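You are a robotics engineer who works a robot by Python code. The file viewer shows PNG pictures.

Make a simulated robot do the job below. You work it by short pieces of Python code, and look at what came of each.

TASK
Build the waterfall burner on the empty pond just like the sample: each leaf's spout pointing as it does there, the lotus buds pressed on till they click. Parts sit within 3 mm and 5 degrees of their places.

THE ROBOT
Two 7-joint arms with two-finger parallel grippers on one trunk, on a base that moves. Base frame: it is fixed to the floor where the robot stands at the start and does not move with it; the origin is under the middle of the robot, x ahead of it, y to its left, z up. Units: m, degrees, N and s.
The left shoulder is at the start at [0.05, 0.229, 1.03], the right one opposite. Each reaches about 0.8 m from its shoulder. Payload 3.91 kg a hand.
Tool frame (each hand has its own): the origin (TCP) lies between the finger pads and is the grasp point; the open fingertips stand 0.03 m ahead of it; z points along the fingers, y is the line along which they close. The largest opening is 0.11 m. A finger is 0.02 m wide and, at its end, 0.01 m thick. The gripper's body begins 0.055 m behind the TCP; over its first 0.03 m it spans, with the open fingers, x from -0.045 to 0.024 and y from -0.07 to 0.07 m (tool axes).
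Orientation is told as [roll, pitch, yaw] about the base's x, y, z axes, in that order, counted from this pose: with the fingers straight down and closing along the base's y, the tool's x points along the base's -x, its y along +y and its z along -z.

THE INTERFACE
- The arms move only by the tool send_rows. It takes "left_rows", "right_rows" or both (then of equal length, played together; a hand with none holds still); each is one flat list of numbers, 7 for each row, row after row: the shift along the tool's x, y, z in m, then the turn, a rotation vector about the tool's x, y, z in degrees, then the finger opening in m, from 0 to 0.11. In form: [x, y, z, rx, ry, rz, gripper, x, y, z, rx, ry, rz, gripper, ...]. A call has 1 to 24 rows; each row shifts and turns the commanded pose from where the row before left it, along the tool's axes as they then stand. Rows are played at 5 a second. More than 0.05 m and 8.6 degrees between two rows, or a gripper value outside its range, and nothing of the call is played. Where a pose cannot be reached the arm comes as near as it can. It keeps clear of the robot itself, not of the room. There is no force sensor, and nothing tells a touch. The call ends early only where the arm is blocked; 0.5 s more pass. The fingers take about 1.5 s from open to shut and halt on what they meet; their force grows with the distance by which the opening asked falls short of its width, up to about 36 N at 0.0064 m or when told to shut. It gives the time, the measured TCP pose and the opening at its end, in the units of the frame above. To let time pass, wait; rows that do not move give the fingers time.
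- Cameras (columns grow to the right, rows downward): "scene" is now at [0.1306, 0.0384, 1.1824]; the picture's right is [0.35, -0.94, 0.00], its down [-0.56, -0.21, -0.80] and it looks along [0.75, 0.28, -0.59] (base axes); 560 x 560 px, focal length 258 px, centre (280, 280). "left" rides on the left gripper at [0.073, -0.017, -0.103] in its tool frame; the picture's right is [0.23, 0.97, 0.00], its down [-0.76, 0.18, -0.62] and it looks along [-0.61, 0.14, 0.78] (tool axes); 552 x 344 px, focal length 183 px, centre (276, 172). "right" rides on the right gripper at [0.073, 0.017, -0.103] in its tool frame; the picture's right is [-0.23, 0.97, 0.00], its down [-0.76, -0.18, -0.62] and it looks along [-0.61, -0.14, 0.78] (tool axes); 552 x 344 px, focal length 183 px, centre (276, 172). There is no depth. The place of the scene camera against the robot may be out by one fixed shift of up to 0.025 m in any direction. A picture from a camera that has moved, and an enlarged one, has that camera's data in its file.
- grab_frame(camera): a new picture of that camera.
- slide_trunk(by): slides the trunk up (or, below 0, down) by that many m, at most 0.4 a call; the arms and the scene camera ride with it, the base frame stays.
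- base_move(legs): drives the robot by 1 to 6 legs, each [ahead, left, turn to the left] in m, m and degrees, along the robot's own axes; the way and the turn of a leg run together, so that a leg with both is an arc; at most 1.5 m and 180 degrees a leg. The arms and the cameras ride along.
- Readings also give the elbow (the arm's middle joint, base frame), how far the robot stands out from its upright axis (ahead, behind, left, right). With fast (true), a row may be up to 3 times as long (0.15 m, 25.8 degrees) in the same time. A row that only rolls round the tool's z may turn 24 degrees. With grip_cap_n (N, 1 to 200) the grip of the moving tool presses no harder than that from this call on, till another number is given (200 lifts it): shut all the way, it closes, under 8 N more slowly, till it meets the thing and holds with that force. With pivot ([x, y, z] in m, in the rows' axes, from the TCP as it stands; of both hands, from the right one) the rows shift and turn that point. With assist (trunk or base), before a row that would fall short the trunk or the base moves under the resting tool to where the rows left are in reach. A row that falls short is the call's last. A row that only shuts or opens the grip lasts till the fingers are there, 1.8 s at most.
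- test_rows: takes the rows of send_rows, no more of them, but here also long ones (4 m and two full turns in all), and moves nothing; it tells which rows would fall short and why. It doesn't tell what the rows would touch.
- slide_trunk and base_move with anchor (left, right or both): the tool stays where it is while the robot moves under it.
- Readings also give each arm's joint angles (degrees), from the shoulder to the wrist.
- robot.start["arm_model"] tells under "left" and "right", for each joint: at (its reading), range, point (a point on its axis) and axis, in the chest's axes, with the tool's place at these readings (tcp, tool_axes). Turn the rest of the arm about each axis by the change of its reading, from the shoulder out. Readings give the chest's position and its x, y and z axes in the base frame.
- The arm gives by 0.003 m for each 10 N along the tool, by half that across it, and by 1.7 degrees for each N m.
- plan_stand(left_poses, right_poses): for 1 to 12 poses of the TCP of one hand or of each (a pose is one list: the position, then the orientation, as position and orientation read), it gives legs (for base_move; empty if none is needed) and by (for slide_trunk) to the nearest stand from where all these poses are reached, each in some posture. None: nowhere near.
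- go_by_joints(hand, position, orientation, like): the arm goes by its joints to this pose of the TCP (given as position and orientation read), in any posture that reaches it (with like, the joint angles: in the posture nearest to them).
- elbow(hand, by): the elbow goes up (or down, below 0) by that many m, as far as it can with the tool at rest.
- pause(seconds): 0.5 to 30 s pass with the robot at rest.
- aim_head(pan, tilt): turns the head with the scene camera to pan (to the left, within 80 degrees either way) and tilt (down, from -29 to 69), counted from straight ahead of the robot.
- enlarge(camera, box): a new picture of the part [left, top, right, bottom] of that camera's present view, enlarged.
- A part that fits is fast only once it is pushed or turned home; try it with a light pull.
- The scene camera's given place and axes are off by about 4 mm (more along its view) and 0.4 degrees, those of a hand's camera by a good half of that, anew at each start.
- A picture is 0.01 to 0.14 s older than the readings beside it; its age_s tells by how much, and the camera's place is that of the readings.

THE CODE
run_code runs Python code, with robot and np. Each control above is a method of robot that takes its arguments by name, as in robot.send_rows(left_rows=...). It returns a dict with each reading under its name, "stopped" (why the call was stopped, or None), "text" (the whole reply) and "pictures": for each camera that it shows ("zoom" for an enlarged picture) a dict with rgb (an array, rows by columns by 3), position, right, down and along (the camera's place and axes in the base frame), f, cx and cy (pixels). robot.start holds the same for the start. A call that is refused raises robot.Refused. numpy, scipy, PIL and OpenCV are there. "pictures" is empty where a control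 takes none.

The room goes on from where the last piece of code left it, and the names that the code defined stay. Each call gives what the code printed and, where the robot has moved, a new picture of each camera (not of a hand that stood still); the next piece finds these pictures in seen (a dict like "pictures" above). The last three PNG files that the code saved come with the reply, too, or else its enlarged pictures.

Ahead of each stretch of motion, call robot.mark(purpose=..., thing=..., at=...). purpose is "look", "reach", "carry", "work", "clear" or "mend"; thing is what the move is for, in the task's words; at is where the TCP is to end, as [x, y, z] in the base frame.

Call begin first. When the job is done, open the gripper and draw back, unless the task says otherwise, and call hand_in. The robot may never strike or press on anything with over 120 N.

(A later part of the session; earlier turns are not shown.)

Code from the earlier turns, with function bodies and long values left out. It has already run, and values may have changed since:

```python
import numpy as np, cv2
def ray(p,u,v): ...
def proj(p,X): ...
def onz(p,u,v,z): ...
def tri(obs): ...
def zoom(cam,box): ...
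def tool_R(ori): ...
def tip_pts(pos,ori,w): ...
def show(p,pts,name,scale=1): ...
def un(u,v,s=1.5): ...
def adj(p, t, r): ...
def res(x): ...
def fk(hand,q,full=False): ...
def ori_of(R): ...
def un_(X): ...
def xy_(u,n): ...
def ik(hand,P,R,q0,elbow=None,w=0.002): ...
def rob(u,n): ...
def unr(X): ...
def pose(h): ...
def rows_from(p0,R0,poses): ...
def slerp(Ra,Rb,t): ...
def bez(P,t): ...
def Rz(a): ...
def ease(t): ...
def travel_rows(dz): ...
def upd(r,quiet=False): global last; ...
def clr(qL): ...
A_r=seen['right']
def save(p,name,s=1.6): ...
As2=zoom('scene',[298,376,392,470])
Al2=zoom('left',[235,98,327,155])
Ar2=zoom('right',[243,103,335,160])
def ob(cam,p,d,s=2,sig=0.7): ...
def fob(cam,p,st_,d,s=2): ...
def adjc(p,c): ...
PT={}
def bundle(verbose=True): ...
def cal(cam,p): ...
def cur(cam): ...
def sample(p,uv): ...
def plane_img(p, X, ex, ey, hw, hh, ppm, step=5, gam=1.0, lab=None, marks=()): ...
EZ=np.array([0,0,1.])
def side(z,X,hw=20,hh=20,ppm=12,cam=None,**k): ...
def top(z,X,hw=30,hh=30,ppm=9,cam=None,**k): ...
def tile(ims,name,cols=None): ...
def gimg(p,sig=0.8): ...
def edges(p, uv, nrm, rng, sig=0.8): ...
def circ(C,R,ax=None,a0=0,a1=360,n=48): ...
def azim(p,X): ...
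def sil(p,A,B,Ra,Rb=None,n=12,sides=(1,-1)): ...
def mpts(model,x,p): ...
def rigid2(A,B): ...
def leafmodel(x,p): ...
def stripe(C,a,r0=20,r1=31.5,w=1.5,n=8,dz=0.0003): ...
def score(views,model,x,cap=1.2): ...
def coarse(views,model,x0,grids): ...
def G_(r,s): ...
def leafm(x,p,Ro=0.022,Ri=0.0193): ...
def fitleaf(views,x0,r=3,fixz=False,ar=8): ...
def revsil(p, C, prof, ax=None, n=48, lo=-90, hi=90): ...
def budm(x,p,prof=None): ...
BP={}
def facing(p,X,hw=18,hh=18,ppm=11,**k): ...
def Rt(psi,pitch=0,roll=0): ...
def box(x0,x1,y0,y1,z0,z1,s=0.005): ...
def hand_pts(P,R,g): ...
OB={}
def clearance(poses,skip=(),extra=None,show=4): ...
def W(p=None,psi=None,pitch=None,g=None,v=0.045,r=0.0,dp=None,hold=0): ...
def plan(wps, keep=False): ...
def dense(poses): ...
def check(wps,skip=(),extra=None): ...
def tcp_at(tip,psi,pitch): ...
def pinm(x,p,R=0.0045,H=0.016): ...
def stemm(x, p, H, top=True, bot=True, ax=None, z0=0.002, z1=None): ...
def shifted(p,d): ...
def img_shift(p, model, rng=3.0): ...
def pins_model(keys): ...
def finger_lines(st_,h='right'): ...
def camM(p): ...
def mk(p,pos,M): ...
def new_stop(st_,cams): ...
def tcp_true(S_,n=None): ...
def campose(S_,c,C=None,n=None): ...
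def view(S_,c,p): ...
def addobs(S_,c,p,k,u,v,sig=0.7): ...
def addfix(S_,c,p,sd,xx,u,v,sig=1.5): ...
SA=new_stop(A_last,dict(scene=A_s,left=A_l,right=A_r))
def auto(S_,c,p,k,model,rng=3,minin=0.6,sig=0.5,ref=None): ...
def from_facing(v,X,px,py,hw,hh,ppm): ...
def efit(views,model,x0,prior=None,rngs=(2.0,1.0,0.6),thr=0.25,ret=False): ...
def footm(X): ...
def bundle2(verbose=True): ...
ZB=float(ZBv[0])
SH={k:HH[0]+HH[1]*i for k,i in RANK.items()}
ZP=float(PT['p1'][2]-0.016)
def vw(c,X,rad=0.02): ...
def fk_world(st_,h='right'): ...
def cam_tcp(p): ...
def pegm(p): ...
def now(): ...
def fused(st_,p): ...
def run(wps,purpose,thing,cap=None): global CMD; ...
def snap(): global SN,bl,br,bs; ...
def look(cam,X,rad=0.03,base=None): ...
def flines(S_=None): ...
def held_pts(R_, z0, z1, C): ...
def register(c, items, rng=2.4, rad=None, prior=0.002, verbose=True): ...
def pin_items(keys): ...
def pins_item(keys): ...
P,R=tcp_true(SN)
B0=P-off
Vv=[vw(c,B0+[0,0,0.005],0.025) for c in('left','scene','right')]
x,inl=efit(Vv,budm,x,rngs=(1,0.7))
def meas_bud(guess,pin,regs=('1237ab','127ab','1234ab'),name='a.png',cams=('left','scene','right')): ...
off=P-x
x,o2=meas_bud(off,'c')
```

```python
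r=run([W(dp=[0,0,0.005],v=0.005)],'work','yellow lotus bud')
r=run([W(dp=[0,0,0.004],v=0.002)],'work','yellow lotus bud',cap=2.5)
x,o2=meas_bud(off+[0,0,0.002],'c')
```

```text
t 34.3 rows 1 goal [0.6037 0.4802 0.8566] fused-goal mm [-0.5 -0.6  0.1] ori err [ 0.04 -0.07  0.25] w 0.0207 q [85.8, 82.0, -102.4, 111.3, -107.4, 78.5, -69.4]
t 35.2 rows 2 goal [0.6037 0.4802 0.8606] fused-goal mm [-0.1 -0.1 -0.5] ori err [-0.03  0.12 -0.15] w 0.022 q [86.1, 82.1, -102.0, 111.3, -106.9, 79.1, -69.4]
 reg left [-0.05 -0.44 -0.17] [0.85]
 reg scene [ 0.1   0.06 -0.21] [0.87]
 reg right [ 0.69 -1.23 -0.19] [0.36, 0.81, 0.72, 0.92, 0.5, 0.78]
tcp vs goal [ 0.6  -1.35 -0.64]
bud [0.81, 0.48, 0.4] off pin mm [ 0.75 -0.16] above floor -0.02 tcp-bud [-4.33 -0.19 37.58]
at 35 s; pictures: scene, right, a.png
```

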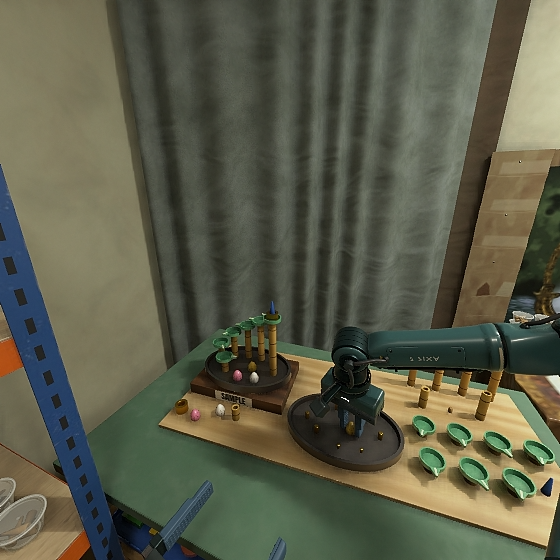

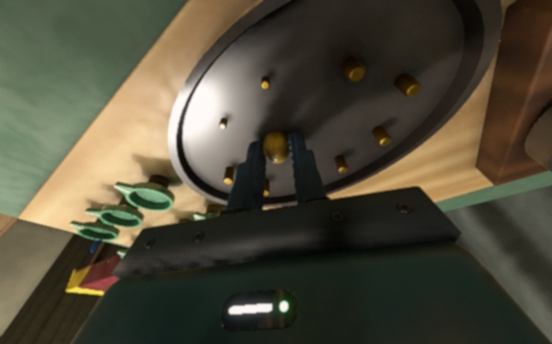

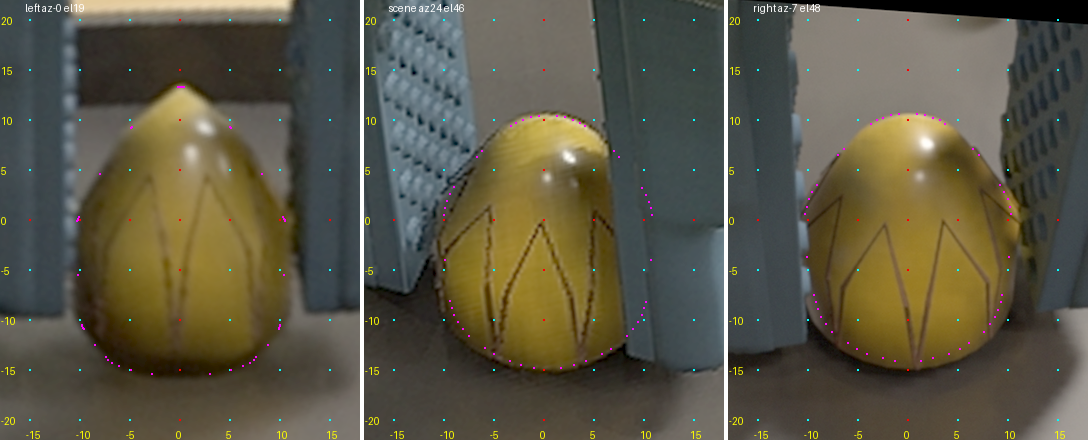

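```python
OB['yellow']=[*PT['pc'][:2],0.011,ZP,ZP+0.028]
for k in('white','pink'):
    g=np.r_[BP[k][:2]-[0.001,0.002],ZB];Vv=[vw(c,g+[0,0,0.012],0.02) for c in('left','scene')]
    x=coarse(Vv,budm,g,{0:G_(3,0.5),1:G_(3,0.5)});x,inl=efit(Vv,budm,x,prior=lambda y:[(y[2]-ZB)*3e3],rngs=(1,0.7));print(k,x,inl);BP[k]=x;OB[k]=[*x[:2],0.011,ZB,ZB+0.028]
BA=np.radians(25.2);BN=np.array([np.cos(BA),np.sin(BA)]);BU=np.array([-np.sin(BA),np.cos(BA)])
print(PT['plFL'],PT['labTL'],(BP['white'][:2]-PT['plFL'][:2])@BN,(PT['G'][:2]-PT['plFL'][:2])@BN)
for i,s_ in enumerate(np.arange(0.015,0.25,0.01)):OB['pl%d'%i]=[*(PT['plFL'][:2]-s_*BU+0.015*BN),0.015,ZB,0.839]
SOFF=np.array([-0.0326,0.2770])
for i in range(1,8):OB['S%d'%i][:2]=list(np.array(OB['S%d'%i][:2])+[-0.002,-0.002])
def ellm(x,p=None,n=90):
    t=np.linspace(0,2*np.pi,n,endpoint=False);a=np.radians(x[5]);u=np.array([-np.sin(a),np.cos(a),0]);v=np.array([np.cos(a),np.sin(a),0]);o=[]
    for d_ in(0,x[6]):
        A_,B_=x[3]-d_,x[4]-d_
        T=-A_*np.sin(t)[:,None]*u+B_*np.cos(t)[:,None]*v
        o.append((np.array(x[:3])+A_*np.cos(t)[:,None]*u+B_*np.sin(t)[:,None]*v,T/np.linalg.norm(T,axis=1)[:,None]))
    return o
va=view(SA,'right',A_r);pts=[onz(va,u,v,0.836) for u,v in[(238,140),(343,126),(288,99),(293,166)]];print(pts)
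c0=np.mean(pts,0);Ve=[view(SA,'right',Ar2),view(SA,'scene',As2),view(SA,'left',Al2)]
best=None
for zt in(0.832,0.834,0.836,0.838):
    x=np.r_[c0[:2],zt,0.117,0.083,25.2,0.006]
    x=coarse(Ve,ellm,x,{0:G_(6,1.5),1:G_(6,1.5),3:G_(4.5,1.5),4:G_(6,1.5)});s_=score(Ve,ellm,x)
    if best is None or s_>best[0]:best=(s_,x)
PE,inl=efit(Ve,ellm,best[1],rngs=(2,1.5,1,0.7));print(PE,inl)
tile([facing(v,PE[:3],125,90,2.2,step=50,marks=mpts(ellm,PE,v),gam=0.6) for v in Ve],'a.png')
```

```text
white [0.4558 0.7347 0.8088] [0.46, 0.79]
pink [0.4083 0.7652 0.8087] [0.44, 0.67]
[0.4441 0.8489 0.838 ] [0.4751 0.7829 0.8364] -0.038056508134414135 -0.038210296736952996
[array([0.6526, 0.3941, 0.836 ]), array([0.534 , 0.5884, 0.836 ]), array([0.5297, 0.4584, 0.836 ]), array([0.6685, 0.5377, 0.836 ])]
[ 0.6013  0.5001  0.8349  0.1177  0.0874 25.117   0.005 ] [0.05, 0.19, 0.25]
at 35 s; pictures: a.png
```

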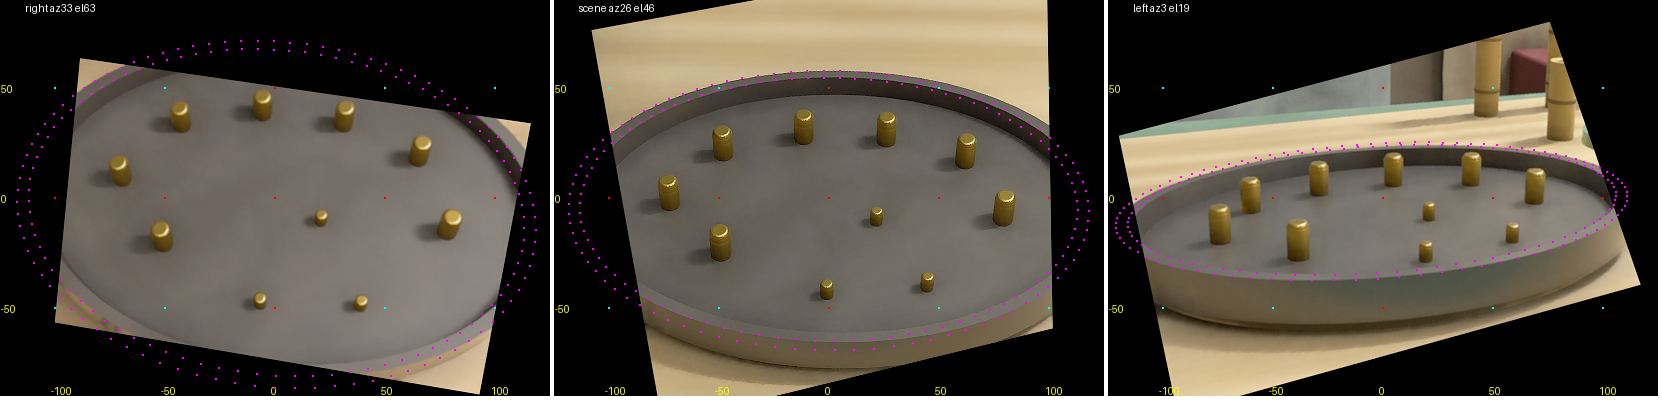

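```python
BIAS=np.array([-0.0008,-0.0008,0.0])
def rim_obs():
    for i,q in enumerate(ellm([*PE[:3],PE[3]-0.003,PE[4]-0.003,PE[5],0],n=80)[0][0]):OB['rim%d'%i]=[q[0],q[1],0.004,ZB,PE[2]]
PE=np.array([0.602,0.500,0.836,0.115,0.084,25.2,0.005]);rim_obs()
psi=68;T=tcp_at(BP['white']+[0,0,0.0035],psi,0);P0=now()[0]
wps=[W(g=0.036),W(p=P0+[0,0,0.075],v=0.025,r=0.03),W(p=T+[0,0,0.105],psi=psi,pitch=0,r=0.04),W(p=T+[0,0,0.05],v=0.02,r=0.005),W(p=T+[0,0,0.028],v=0.008)]
ok,c=check(wps,skip=('pc','yellow'));check(wps+[W(p=T,v=0.01)],skip=('pc','white','yellow'))
if ok and min(c.values())>2:r=run(wps,'reach','white lotus bud',cap=12)
```

```text
17 rows; every row is in reach {'white': 7.9, 'G': 8.5, 'pl11': 11.2, 'pl10': 12.2}
20 rows; every row is in reach {'board': 3.5, 'pl11': 7.6, 'G': 7.6, 'pl12': 9.7}
t 39.2 rows 17 goal [0.4558 0.7347 0.8703] fused-goal mm [-2.   1.8  2.6] ori err [ 0.12 -0.06  0.01] w 0.0359 q [86.3, 28.1, -97.6, 52.7, -86.9, 80.5, -142.4]
at 39 s; pictures: scene, right
```

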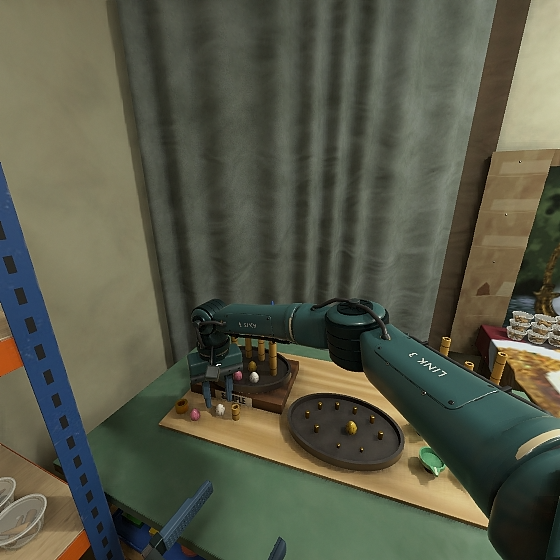

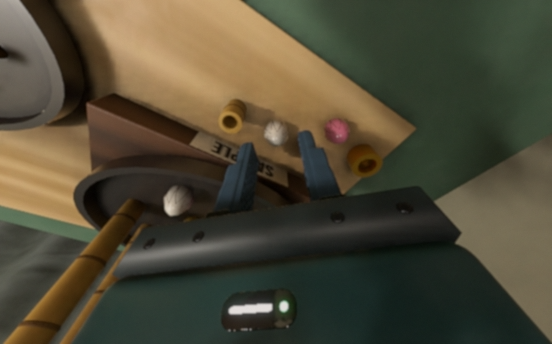

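```python
register('left',pins_item('123567ab'));register('scene',pins_item('1234567ab'))
def cupm(x,p,H=0.0212,R=0.0144):
    B=np.array(x[:3]);a=azim(p,B)
    return [circ(B+[0,0,H],R,n=36),circ(B+[0,0,H],0.009,n=20),sil(p,B+[0,0,0.002],B+[0,0,H-0.002],R,n=8)]
PT['cup0']=np.r_[PT['cup'][:2],ZB]
for k,X,m in(('white',BP['white'],lambda p:budm(BP['white'],p)),('pink',BP['pink'],lambda p:budm(BP['pink'],p)),('G',PT['G0'],lambda p:stemm(PT['G0'],p,SH['G'])),('cup',PT['cup0'],lambda p:cupm(PT['cup0'],p))):
    print(k,[(c,*img_shift(vw(c,X+[0,0,0.012],0.022),m,3.2)[:2]) for c in('left','scene','right')])
X=BP['white']+[0,0,0.03];Vv=[vw(c,X,0.035) for c in('left','scene','right')]
tile([facing(v,X,32,32,7.5,marks=mpts(budm,BP['white'],v)+flines(),gam=0.6) for v in Vv],'a.png')
```

```text
reg left [-0.11 -0.31 -0.21] [0.92]
 reg scene [ 0.1   0.13 -0.21] [0.91]
white [('left', array([0.24, 0.  ]), 0.54), ('scene', array([-0.71,  0.01]), 0.65), ('right', array([-2.42, -0.23]), 0.56)]
pink [('left', array([-2.08, -1.43]), 0.4), ('scene', array([0.01, 0.15]), 0.6), ('right', array([-1.57,  0.83]), 0.52)]
G [('left', array([ 0.46, -1.03]), 0.79), ('scene', array([ 0.51, -0.85]), 0.93), ('right', array([-1.11, -0.92]), 0.84)]
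cup [('left', array([ 0.28, -0.03]), 0.81), ('scene', array([0.31, 0.6 ]), 0.93), ('right', array([-0.3 ,  1.17]), 0.69)]
at 39 s; pictures: a.png
```

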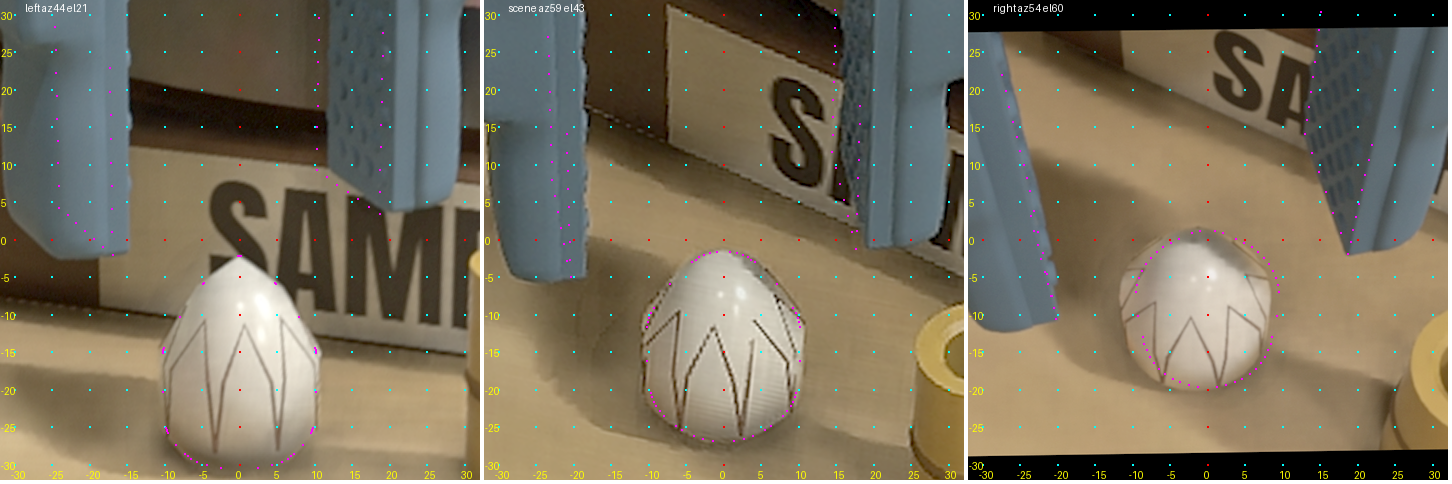

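```python
P0=now()[0];Tg=P0+[0.0003,-0.0007,-0.0292]
off=np.array([0,0,0.034]);H=np.r_[PT['pb'][:2],ZP+0.008+0.007]+off
wps=[W(p=Tg,v=0.009),W(g=0.0),W(p=Tg+[0,0,0.085],v=0.025,r=0.035),W(p=H+[0,0,0.07],psi=12,r=0.03),W(p=H+[0,0,0.022],v=0.018,r=0.005),W(p=H,v=0.006)]
def check2(wps,w,skip=(),held=None):
    # held: tool-frame points of the part, counted from the row where the grip shuts
    poses,end=plan(wps);P0,o=now();t=robot.test_rows(right_rows=rows_from(P0,tool_R(o),poses if len(poses)<=24 else poses[::-2][::-1]))['text']
    D=dense(poses);c={}
    for part,ex in(([d for d in D if d[2]>w],None),([(p,R,w) for p,R,g in D if g<=w],held)):
        if part:
            for k,v in clearance(part,skip,ex,8).items():c[k]=min(c.get(k,99),v)
    c=dict(sorted(c.items(),key=lambda kv:kv[1])[:5]);print(len(poses),'rows;',t,c);return 'short' not in t,c
def cyl_tool(R_,z0,z1):return np.concatenate([circ([0,0,z],R_,n=16)[0] for z in np.linspace(z0,z1,max(2,int((z1-z0)/0.008)+1))])
ok,c=check2(wps,0.021,skip=('white',),held=cyl_tool(0.011,0.01,0.032))
if ok and min(c.values())>-1:
    r=run(wps,'carry','white lotus bud',cap=12);del OB['white']
    x,off=meas_bud(off,'b',regs=('1237a','1234a','123a'))
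```

```text
21 rows; every row is in reach {'board': 0.3, 'G': 7.0, 'rim52': 7.5, 'pl11': 7.6, 'pl12': 9.4}
t 45.0 rows 21 goal [0.582  0.4428 0.8714] fused-goal mm [0.2 1.  0.9] ori err [-0.03 -0.32  0.25] w 0.0216 q [88.6, 89.8, -101.9, 116.3, -96.3, 78.1, -83.9]
 reg left [-0.03 -0.43 -0.01] [0.8]
 reg scene [ 0.63  0.58 -1.05] [0.73]
 reg right [ 0.56 -0.7  -0.1 ] [0.72, 0.94, 0.75, 0.72]
tcp vs goal [0.74 0.27 0.84]
bud [0.67, 0.42, 0.35] off pin mm [2.15 1.1 ] above floor 17.19 tcp-bud [-1.41 -0.83 32.65]
at 45 s; pictures: scene, right, a.png
```

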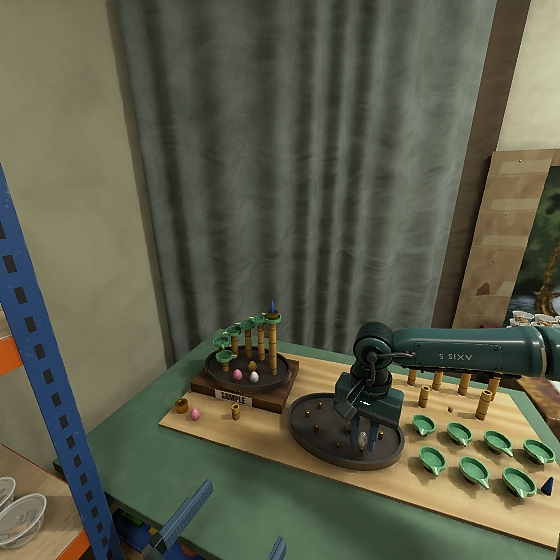

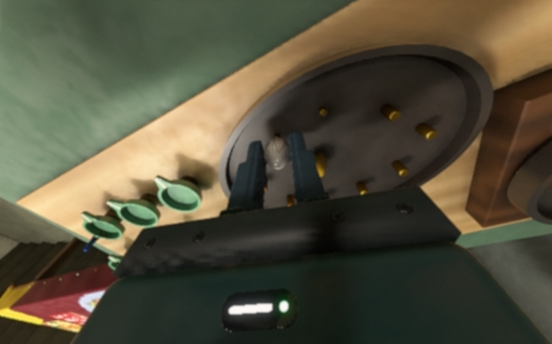

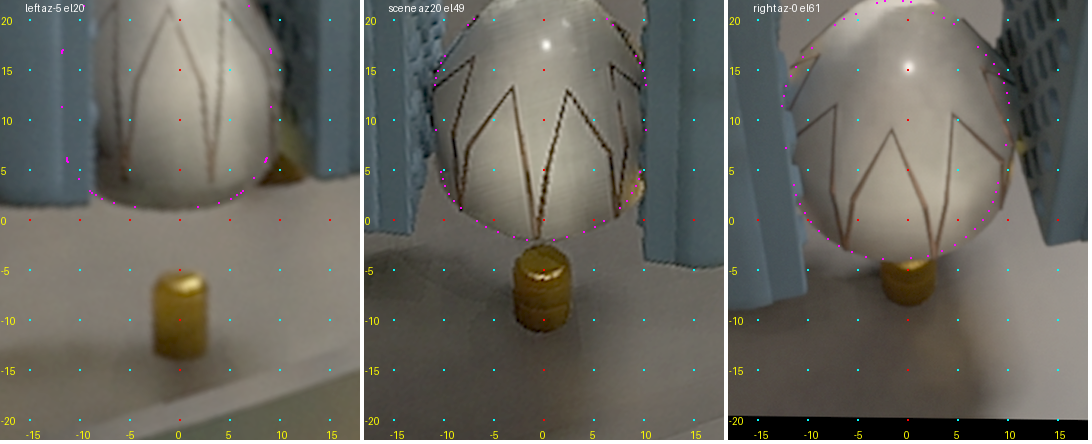

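```python
r=run([W(dp=[-0.0023,-0.0012,-0.004],v=0.005),W(dp=[0,0,-0.009],v=0.0025)],'carry','white lotus bud')
x,o2=meas_bud(off,'b',regs=('1237a','1234a','123a'))
```

```text
t 46.3 rows 5 goal [0.5797 0.4416 0.8584] fused-goal mm [-0.5  1.1  0.9] ori err [ 0.06 -0.35  0.17] w 0.0216 q [87.0, 89.3, -102.9, 116.3, -97.6, 75.8, -83.2]
 reg left [ 0.2  -0.39 -0.16] [0.78]
 reg scene [ 0.8   0.59 -1.14] [0.72]
 reg right [ 0.53 -0.92  0.17] [0.78, 1.0, 0.81, 0.58]
tcp vs goal [-0.01  0.19  1.05]
bud [0.6, 0.46, 0.42] off pin mm [ 0.14 -0.59] above floor 4.11 tcp-bud [-2.45 -0.41 32.94]
at 46 s; pictures: scene, right, a.png
```

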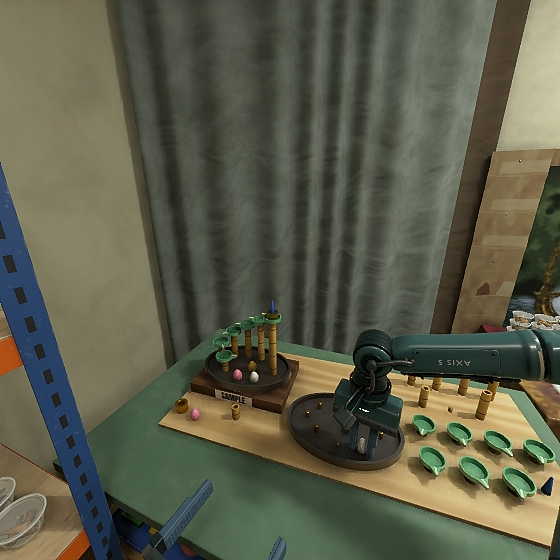

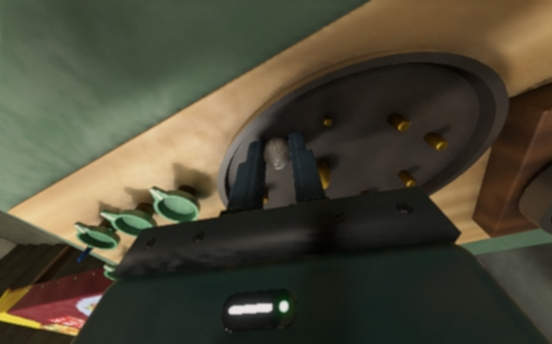

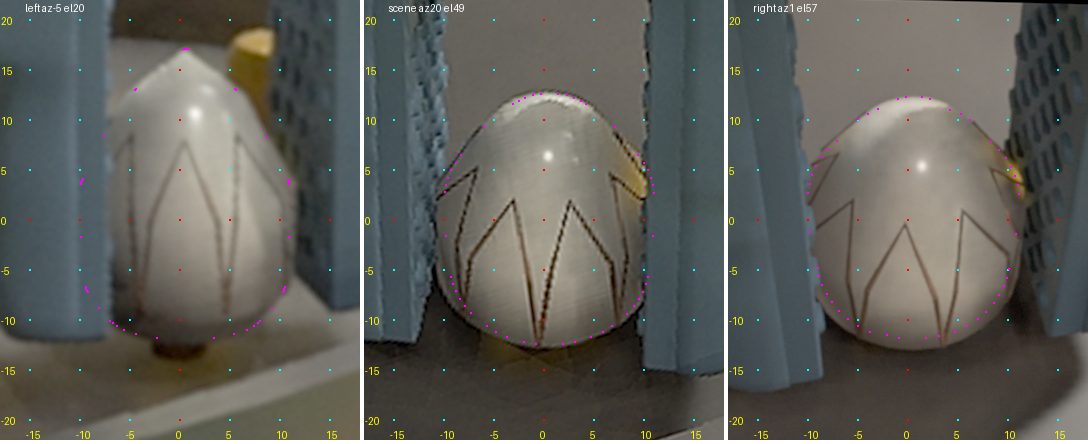

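```python
r=run([W(dp=[0,0.0003,-0.002],v=0.003),W(dp=[0,0,-0.0078],v=0.002,hold=2),W(dp=[0,0,0.0052],v=0.003)],'work','white lotus bud',cap=36)
x,o2=meas_bud(off,'b',regs=('1237a','1234a','123a'),name='b.png')
if abs(x[2]-ZP)<0.0006:
    r=run([W(dp=[0,0,0.004],v=0.002)],'work','white lotus bud',cap=4)
    x,o2=meas_bud(off+[0,0,0.002],'b',regs=('1237a','1234a','123a'))
```

```text
t 48.3 rows 9 goal [0.5797 0.4419 0.8538] fused-goal mm [-0.7  1.   1.5] ori err [ 0.16 -0.49 -0.28] w 0.0209 q [86.3, 89.2, -102.9, 116.2, -98.0, 75.1, -82.6]
 reg left [ 0.11 -0.39  0.03] [0.83]
 reg scene [ 0.57  0.51 -0.76] [0.72]
 reg right [ 0.82 -0.84  0.35] [0.72, 0.83, 0.5, 0.47]
tcp vs goal [0.14 0.14 1.87]
bud [0.6, 0.31, 0.42] off pin mm [-1.04 -0.12] above floor 0.89 tcp-bud [-1.13 -0.63 32.38]
at 48 s; pictures: scene, right, b.png
```

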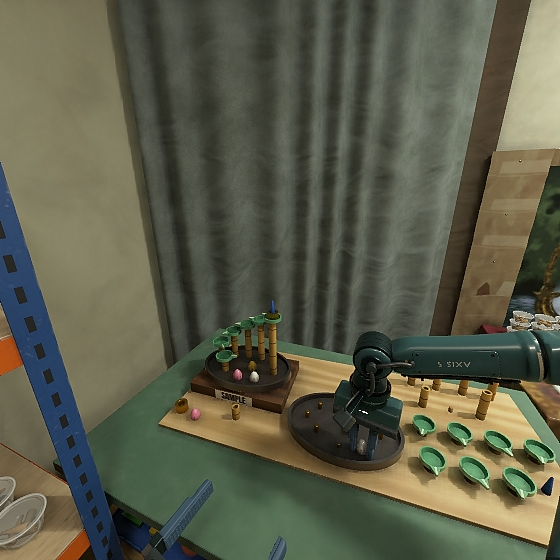

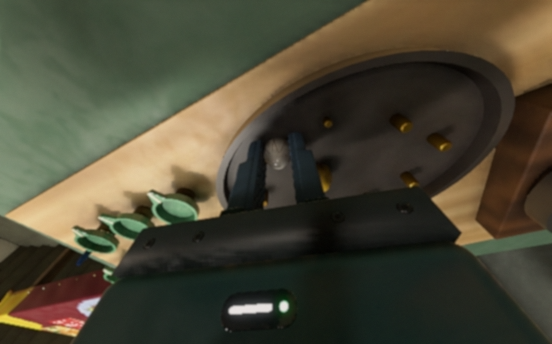

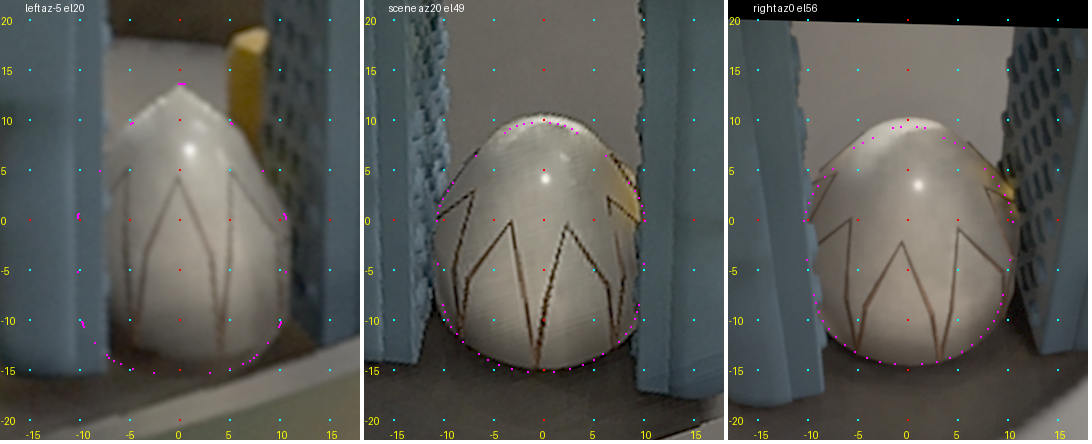

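```python
g=np.r_[PT['pb'][:2],ZP];Vv=[vw(c,g+[0,0,0.012],0.022) for c in('left','scene','right')]
def prof(y):return np.array([[0,y[0]],[y[1],y[2]],[y[3],y[4]],[y[5],y[6]],[y[7],0.0002]])
y0=np.array([8.6,4.5,10.7,13.5,10.7,23.3,5.4,27.8])*1e-3
bm=lambda x,p:[revsil(p,g+[x[8],x[9],0],prof(x),n=96)]
y,inl=efit(Vv,bm,np.r_[y0,0,0],prior=lambda y:np.r_[(y[:8]-y0)/0.0015,y[8:]/0.0003],rngs=(1,0.7,0.6));print(y*1e3,inl)
BUD=prof(y)
r=run([W(dp=[0,0,0.0035],v=0.002)],'work','white lotus bud',cap=4)
x,o2=meas_bud(off+[0,0,0.002],'b',regs=('1237a','1234a','123a'))
```

```text
[ 7.2232  4.888  10.952  15.3618 10.4934 23.3831  6.1233 27.9903 -0.5782 -0.1764] [0.75, 0.79, 0.74]
t 49.1 rows 2 goal [0.5797 0.4419 0.8573] fused-goal mm [-0.7  0.3  0.8] ori err [-0.09 -0.16 -0.16] w 0.0214 q [86.5, 89.2, -102.5, 116.1, -97.4, 75.8, -82.9]
 reg left [ 0.15 -0.35  0.02] [0.8]
 reg scene [ 0.78  0.63 -1.13] [0.71]
 reg right [ 0.7  -0.35  0.36] [0.72, 0.97, 0.69, 0.36]
tcp vs goal [-0.01 -0.06  1.19]
bud [0.77, 0.81, 0.79] off pin mm [-0.86 -0.5 ] above floor 2.67 tcp-bud [-1.45 -0.45 33.42]
at 49 s; pictures: scene, a.png
```

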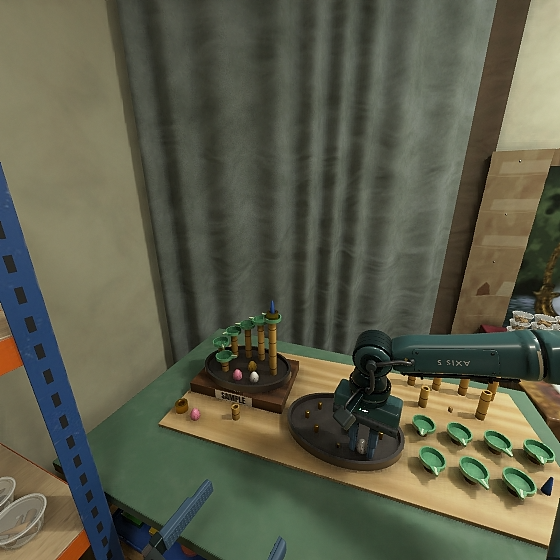

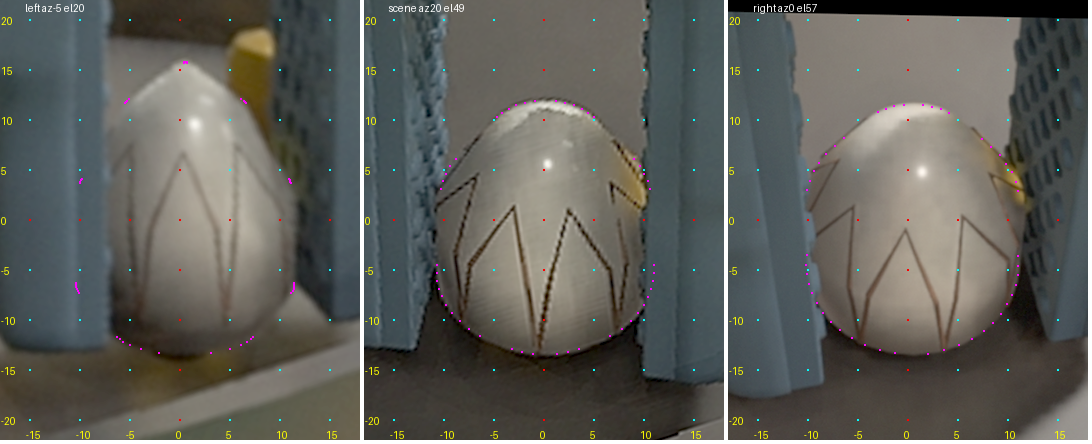

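```python
r=run([W(dp=[0.0003,0.0003,0.0115],v=0.004)],'mend','white lotus bud',cap=2.5)
x,off=meas_bud(o2,'b',regs=('1237a','123a','123a'))
g=x;Vv=[vw(c,g+[0,0,0.008],0.028) for c in('left','scene','right')]
tile([facing(v,g+[0,0,0.006],18,27,10,marks=mpts(budm,x,v)+[a for a,b in pins_model('b')(v)],gam=0.6) for v in Vv],'a.png')
```

```text
t 50.0 rows 3 goal [0.58   0.4422 0.8688] fused-goal mm [-2.2  0.9  1.1] ori err [-0.09 -0.08 -0.14] w 0.0215 q [87.4, 89.7, -101.1, 116.7, -96.4, 77.8, -83.1]
 reg left [-0.12 -0.46  0.03] [0.79]
 reg scene [ 0.04  0.14 -0.15] [0.88]
 reg right [ 1.22 -1.21  0.3 ] [0.75, 0.92, 0.92, 0.56]
tcp vs goal [-1.   -0.33  1.38]
bud [0.9, 0.77, 0.79] off pin mm [-1.44 -0.49] above floor 14.25 tcp-bud [-1.55 -0.45 33.53]
at 50 s; pictures: scene, right, a.png
```

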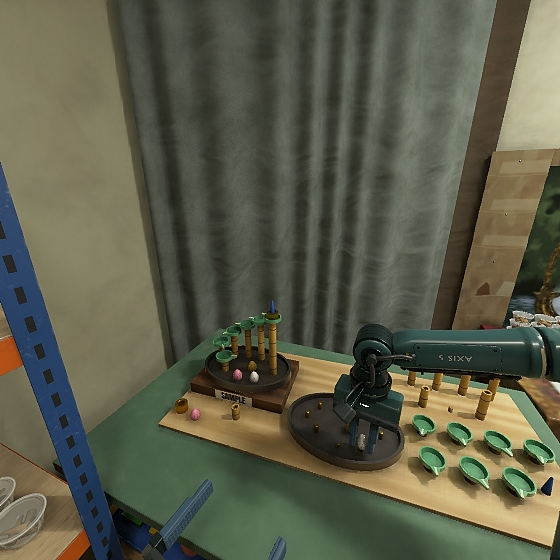

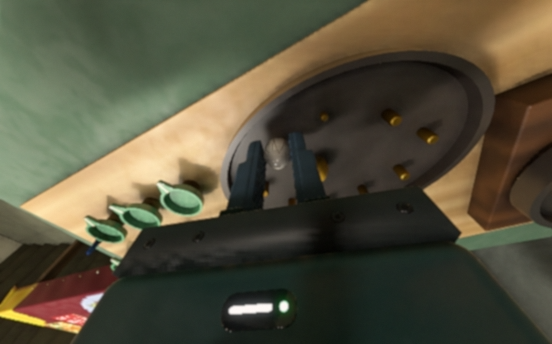

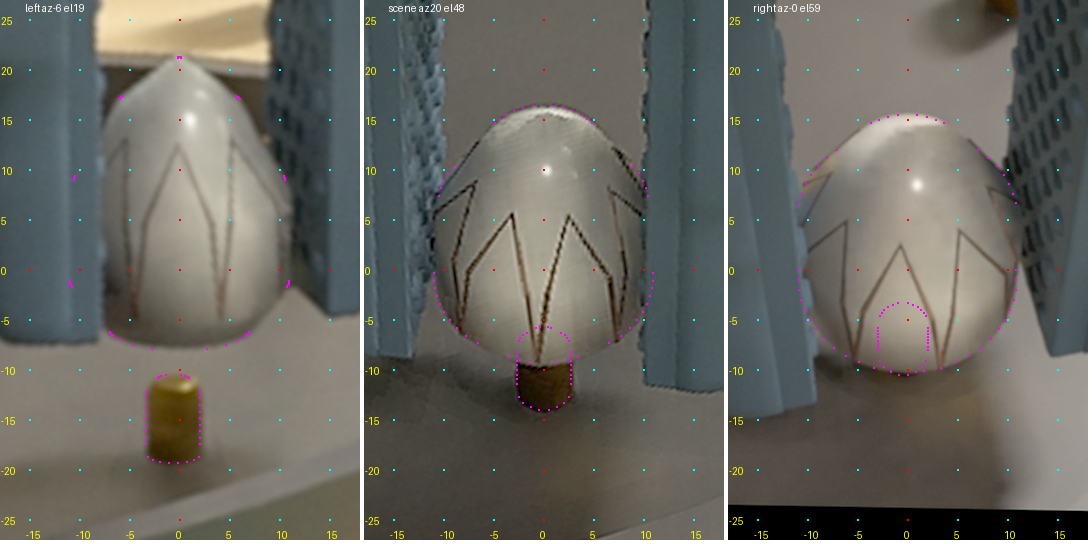

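```python
r=run([W(dp=[0.0015,0.0007,-0.003],v=0.004),W(dp=[0,0,-0.0075],v=0.0025)],'mend','white lotus bud',cap=36)
x,o2=meas_bud(off,'b',regs=('1237a','123a','123a'))
```

```text
t 51.1 rows 4 goal [0.5815 0.4429 0.8583] fused-goal mm [-0.8  0.9  3. ] ori err [-0.18 -0.01 -0.18] w 0.0209 q [86.3, 89.0, -101.7, 115.5, -96.8, 76.4, -83.4]
 reg left [ 0.46 -0.34 -0.18] [0.73]
 reg scene [-0.02  0.07 -0.11] [0.87]
 reg right [ 0.05 -0.57  0.37] [0.72, 0.89, 0.81, 0.47]
tcp vs goal [-0.78  0.37  3.35]
bud [0.79, 0.81, 0.77] off pin mm [0.12 0.75] above floor 5.98 tcp-bud [-1.4  -0.28 33.27]
at 51 s; pictures: scene, right, a.png
```

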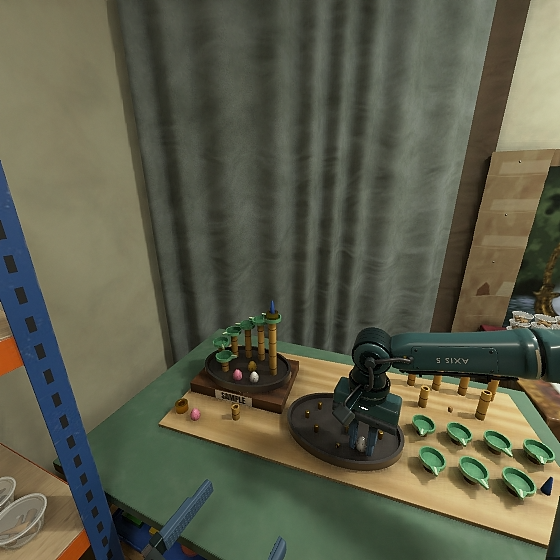

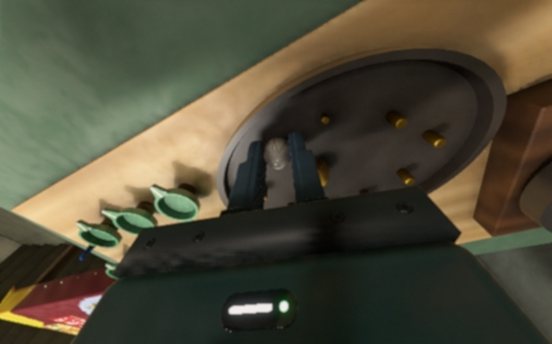

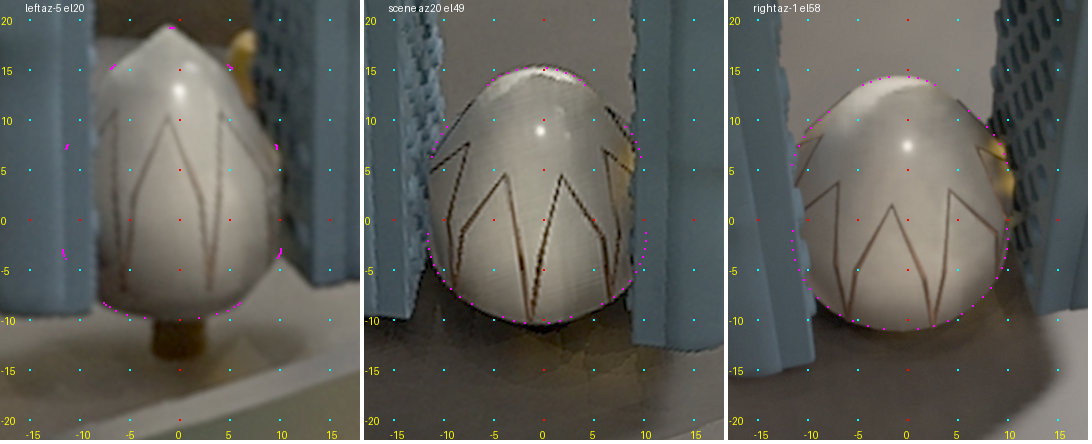

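```python
r=run([W(dp=[-0.0002,-0.0011,0.0],v=0.001)],'mend','white lotus bud')
x,o2=meas_bud(off,'b',regs=('1237a','123a','123a'))
```

```text
t 51.8 rows 2 goal [0.5813 0.4418 0.8583] fused-goal mm [-1.4  1.5  1.8] ori err [-0.1  -0.04 -0.14] w 0.0209 q [86.1, 89.2, -101.9, 115.8, -97.1, 76.0, -83.3]
 reg left [ 0.07 -0.38 -0.1 ] [0.73]
 reg scene [-0.04  0.11 -0.06] [0.88]
 reg right [ 0.79 -0.75 -0.41] [0.72, 0.86, 0.75, 0.61]
tcp vs goal [-0.58  0.73  1.35]
bud [0.83, 0.81, 0.77] off pin mm [0.14 0.04] above floor 3.91 tcp-bud [-1.42 -0.31 33.34]
at 52 s; pictures: scene, a.png
```

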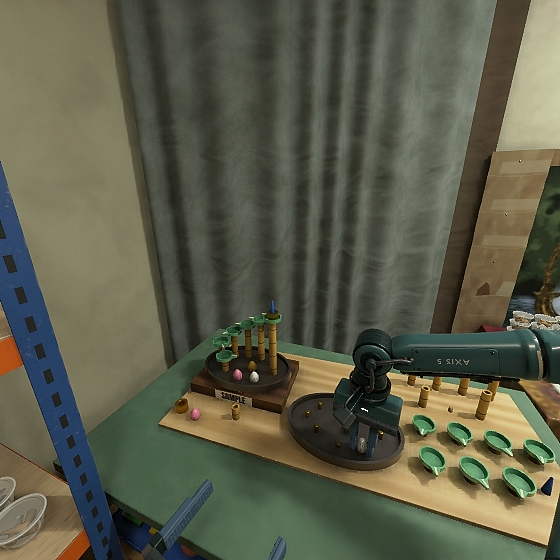

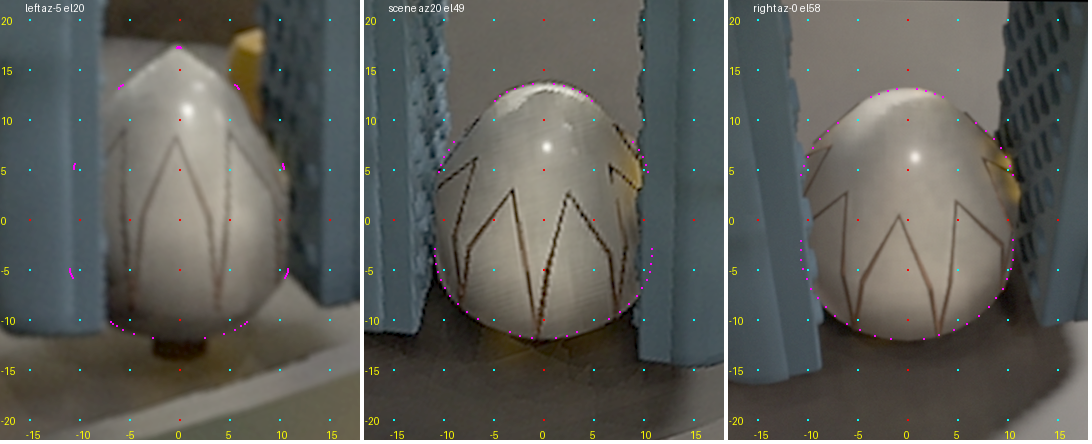

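```python
r=run([W(dp=[0,0,-0.0114],v=0.002,hold=2)],'work','white lotus bud')
x,o2=meas_bud(off,'b',regs=('1237a','123a','123a'))
```

```text
t 53.5 rows 8 goal [0.5813 0.4418 0.8469] fused-goal mm [-1.9  1.   8.4] ori err [-0.07 -0.26 -0.27] w 0.0209 q [85.3, 88.8, -102.0, 115.5, -97.6, 75.1, -83.0]
 reg left [-0.09 -0.91  0.07] [0.78]
 reg scene [ 0.72  0.61 -1.08] [0.89]
 reg right [ 0.59 -0.53  0.31] [0.75, 0.89, 0.67, 0.42]
tcp vs goal [-1.27  0.51  8.67]
bud [0.77, 0.77, 0.77] off pin mm [-0.42 -0.1 ] above floor -0.14 tcp-bud [-1.55 -0.39 33.31]
at 54 s; pictures: scene, right, a.png
```

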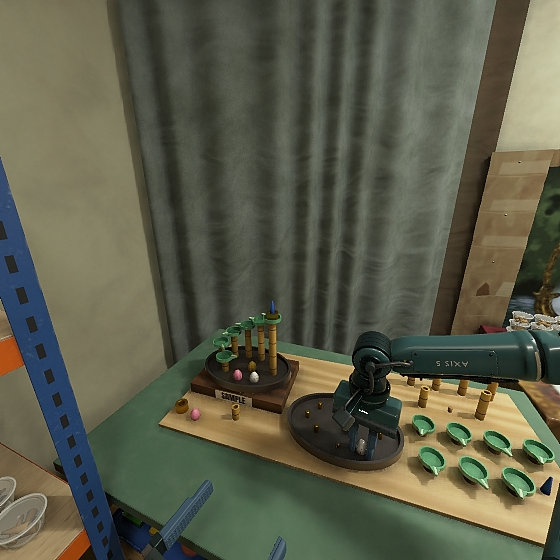

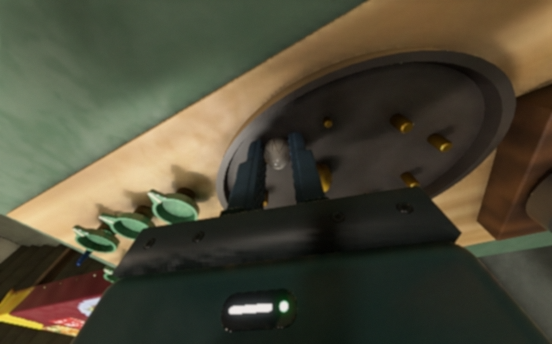

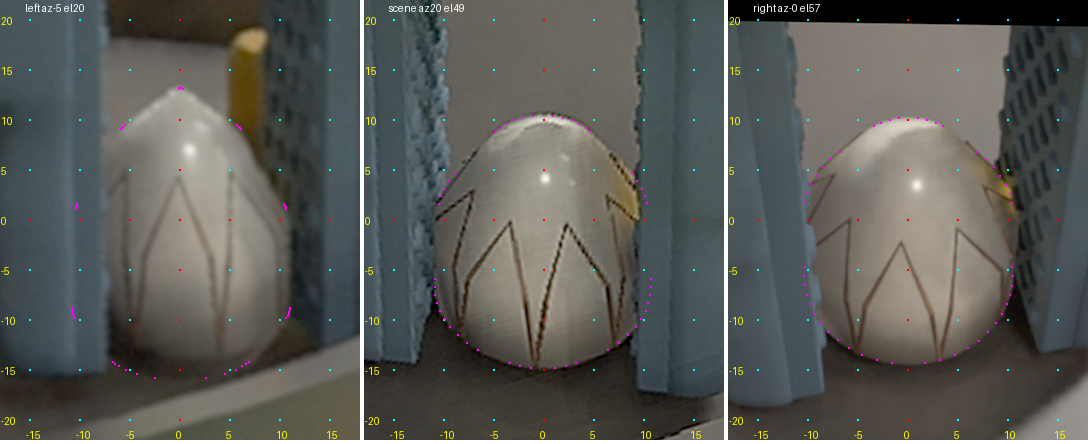

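```python
r=run([W(dp=[0,0,0.007],v=0.004)],'work','white lotus bud')
r=run([W(dp=[0,0,0.004],v=0.002)],'work','white lotus bud',cap=4)
x,o2=meas_bud(off+[0,0,0.002],'b',regs=('1237a','123a','123a'))
```

```text
t 54.1 rows 2 goal [0.5813 0.4418 0.8539] fused-goal mm [-1.2  1.   2.1] ori err [ 0.   -0.14 -0.18] w 0.0209 q [85.4, 89.1, -101.9, 115.7, -97.5, 75.2, -83.1]
t 54.9 rows 2 goal [0.5813 0.4418 0.8579] fused-goal mm [-1.6  0.9  1.7] ori err [ 0.01 -0.11 -0.17] w 0.0215 q [85.5, 89.4, -101.5, 116.0, -97.3, 75.7, -83.3]
 reg left [ 0.11 -0.68 -0.14] [0.76]
 reg scene [ 0.43  0.86 -0.79] [0.83]
 reg right [ 1.08 -1.   -0.68] [0.69, 0.78, 0.56, 0.61]
tcp vs goal [-0.48 -0.13  1.02]
bud [0.6, 0.81, 0.77] off pin mm [ 0.29 -0.62] above floor 2.93 tcp-bud [-1.46 -0.51 33.59]
at 55 s; pictures: scene, right, a.png
```

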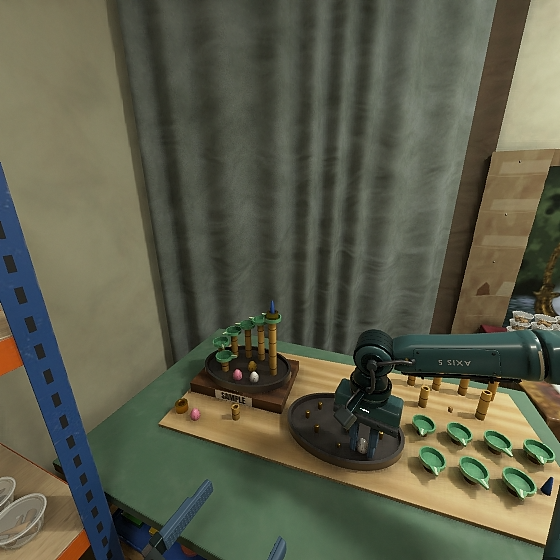

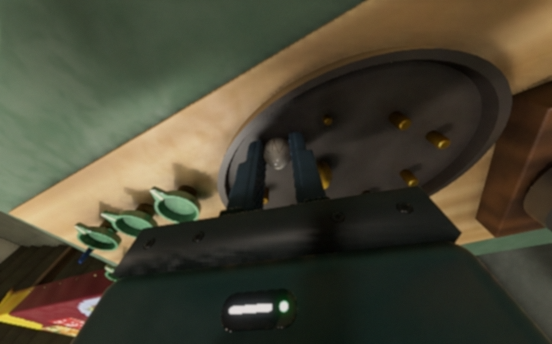

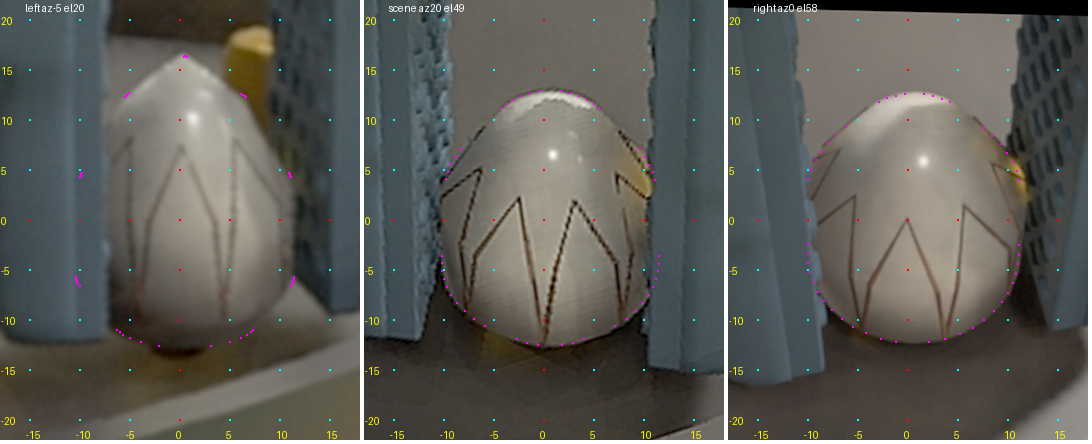

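```python
r=run([W(dp=[0,0,0.012],v=0.004),W(dp=[0,0.0001,-0.012],v=0.003)],'mend','white lotus bud',cap=36)
x,o2=meas_bud(off,'b',regs=('1237a','123a','123a'),name='b.png')
h=x[2]-ZP
if h<0.0036:
    r=run([W(dp=[0,0,-h],v=0.0015)],'work','white lotus bud')
    x,o2=meas_bud(off,'b',regs=('1237a','123a','123a'))
```

```text
t 56.8 rows 7 goal [0.5813 0.4419 0.8579] fused-goal mm [-1.7  0.7  1.7] ori err [ 0.1  -0.08 -0.18] w 0.0208 q [85.0, 89.5, -101.0, 116.1, -97.3, 75.6, -83.3]
 reg left [ 0.11 -0.6  -0.24] [0.77]
 reg scene [ 0.22  0.76 -0.63] [0.83]
 reg right [ 1.1  -0.96 -0.74] [0.72, 0.86, 0.56, 0.64]
tcp vs goal [-0.57 -0.29  0.94]
bud [0.71, 0.79, 0.75] off pin mm [ 0.21 -0.73] above floor 2.88 tcp-bud [-1.48 -0.46 33.56]
t 57.4 rows 2 goal [0.5813 0.4419 0.855 ] fused-goal mm [-0.9  0.6  2.1] ori err [-0.02 -0.13 -0.16] w 0.0208 q [84.7, 89.3, -101.1, 115.9, -97.5, 75.3, -83.2]
 reg left [ 0.04 -0.65 -0.22] [0.77]
 reg scene [ 0.75  1.07 -1.22] [0.85]
 reg right [ 0.44 -0.62 -0.42] [0.72, 0.75, 0.5, 0.64]
tcp vs goal [-0.5  -0.01  1.64]
bud [0.79, 0.79, 0.73] off pin mm [ 0.3  -0.48] above floor 0.69 tcp-bud [-1.5  -0.43 33.57]
at 57 s; pictures: scene, b.png, a.png
```

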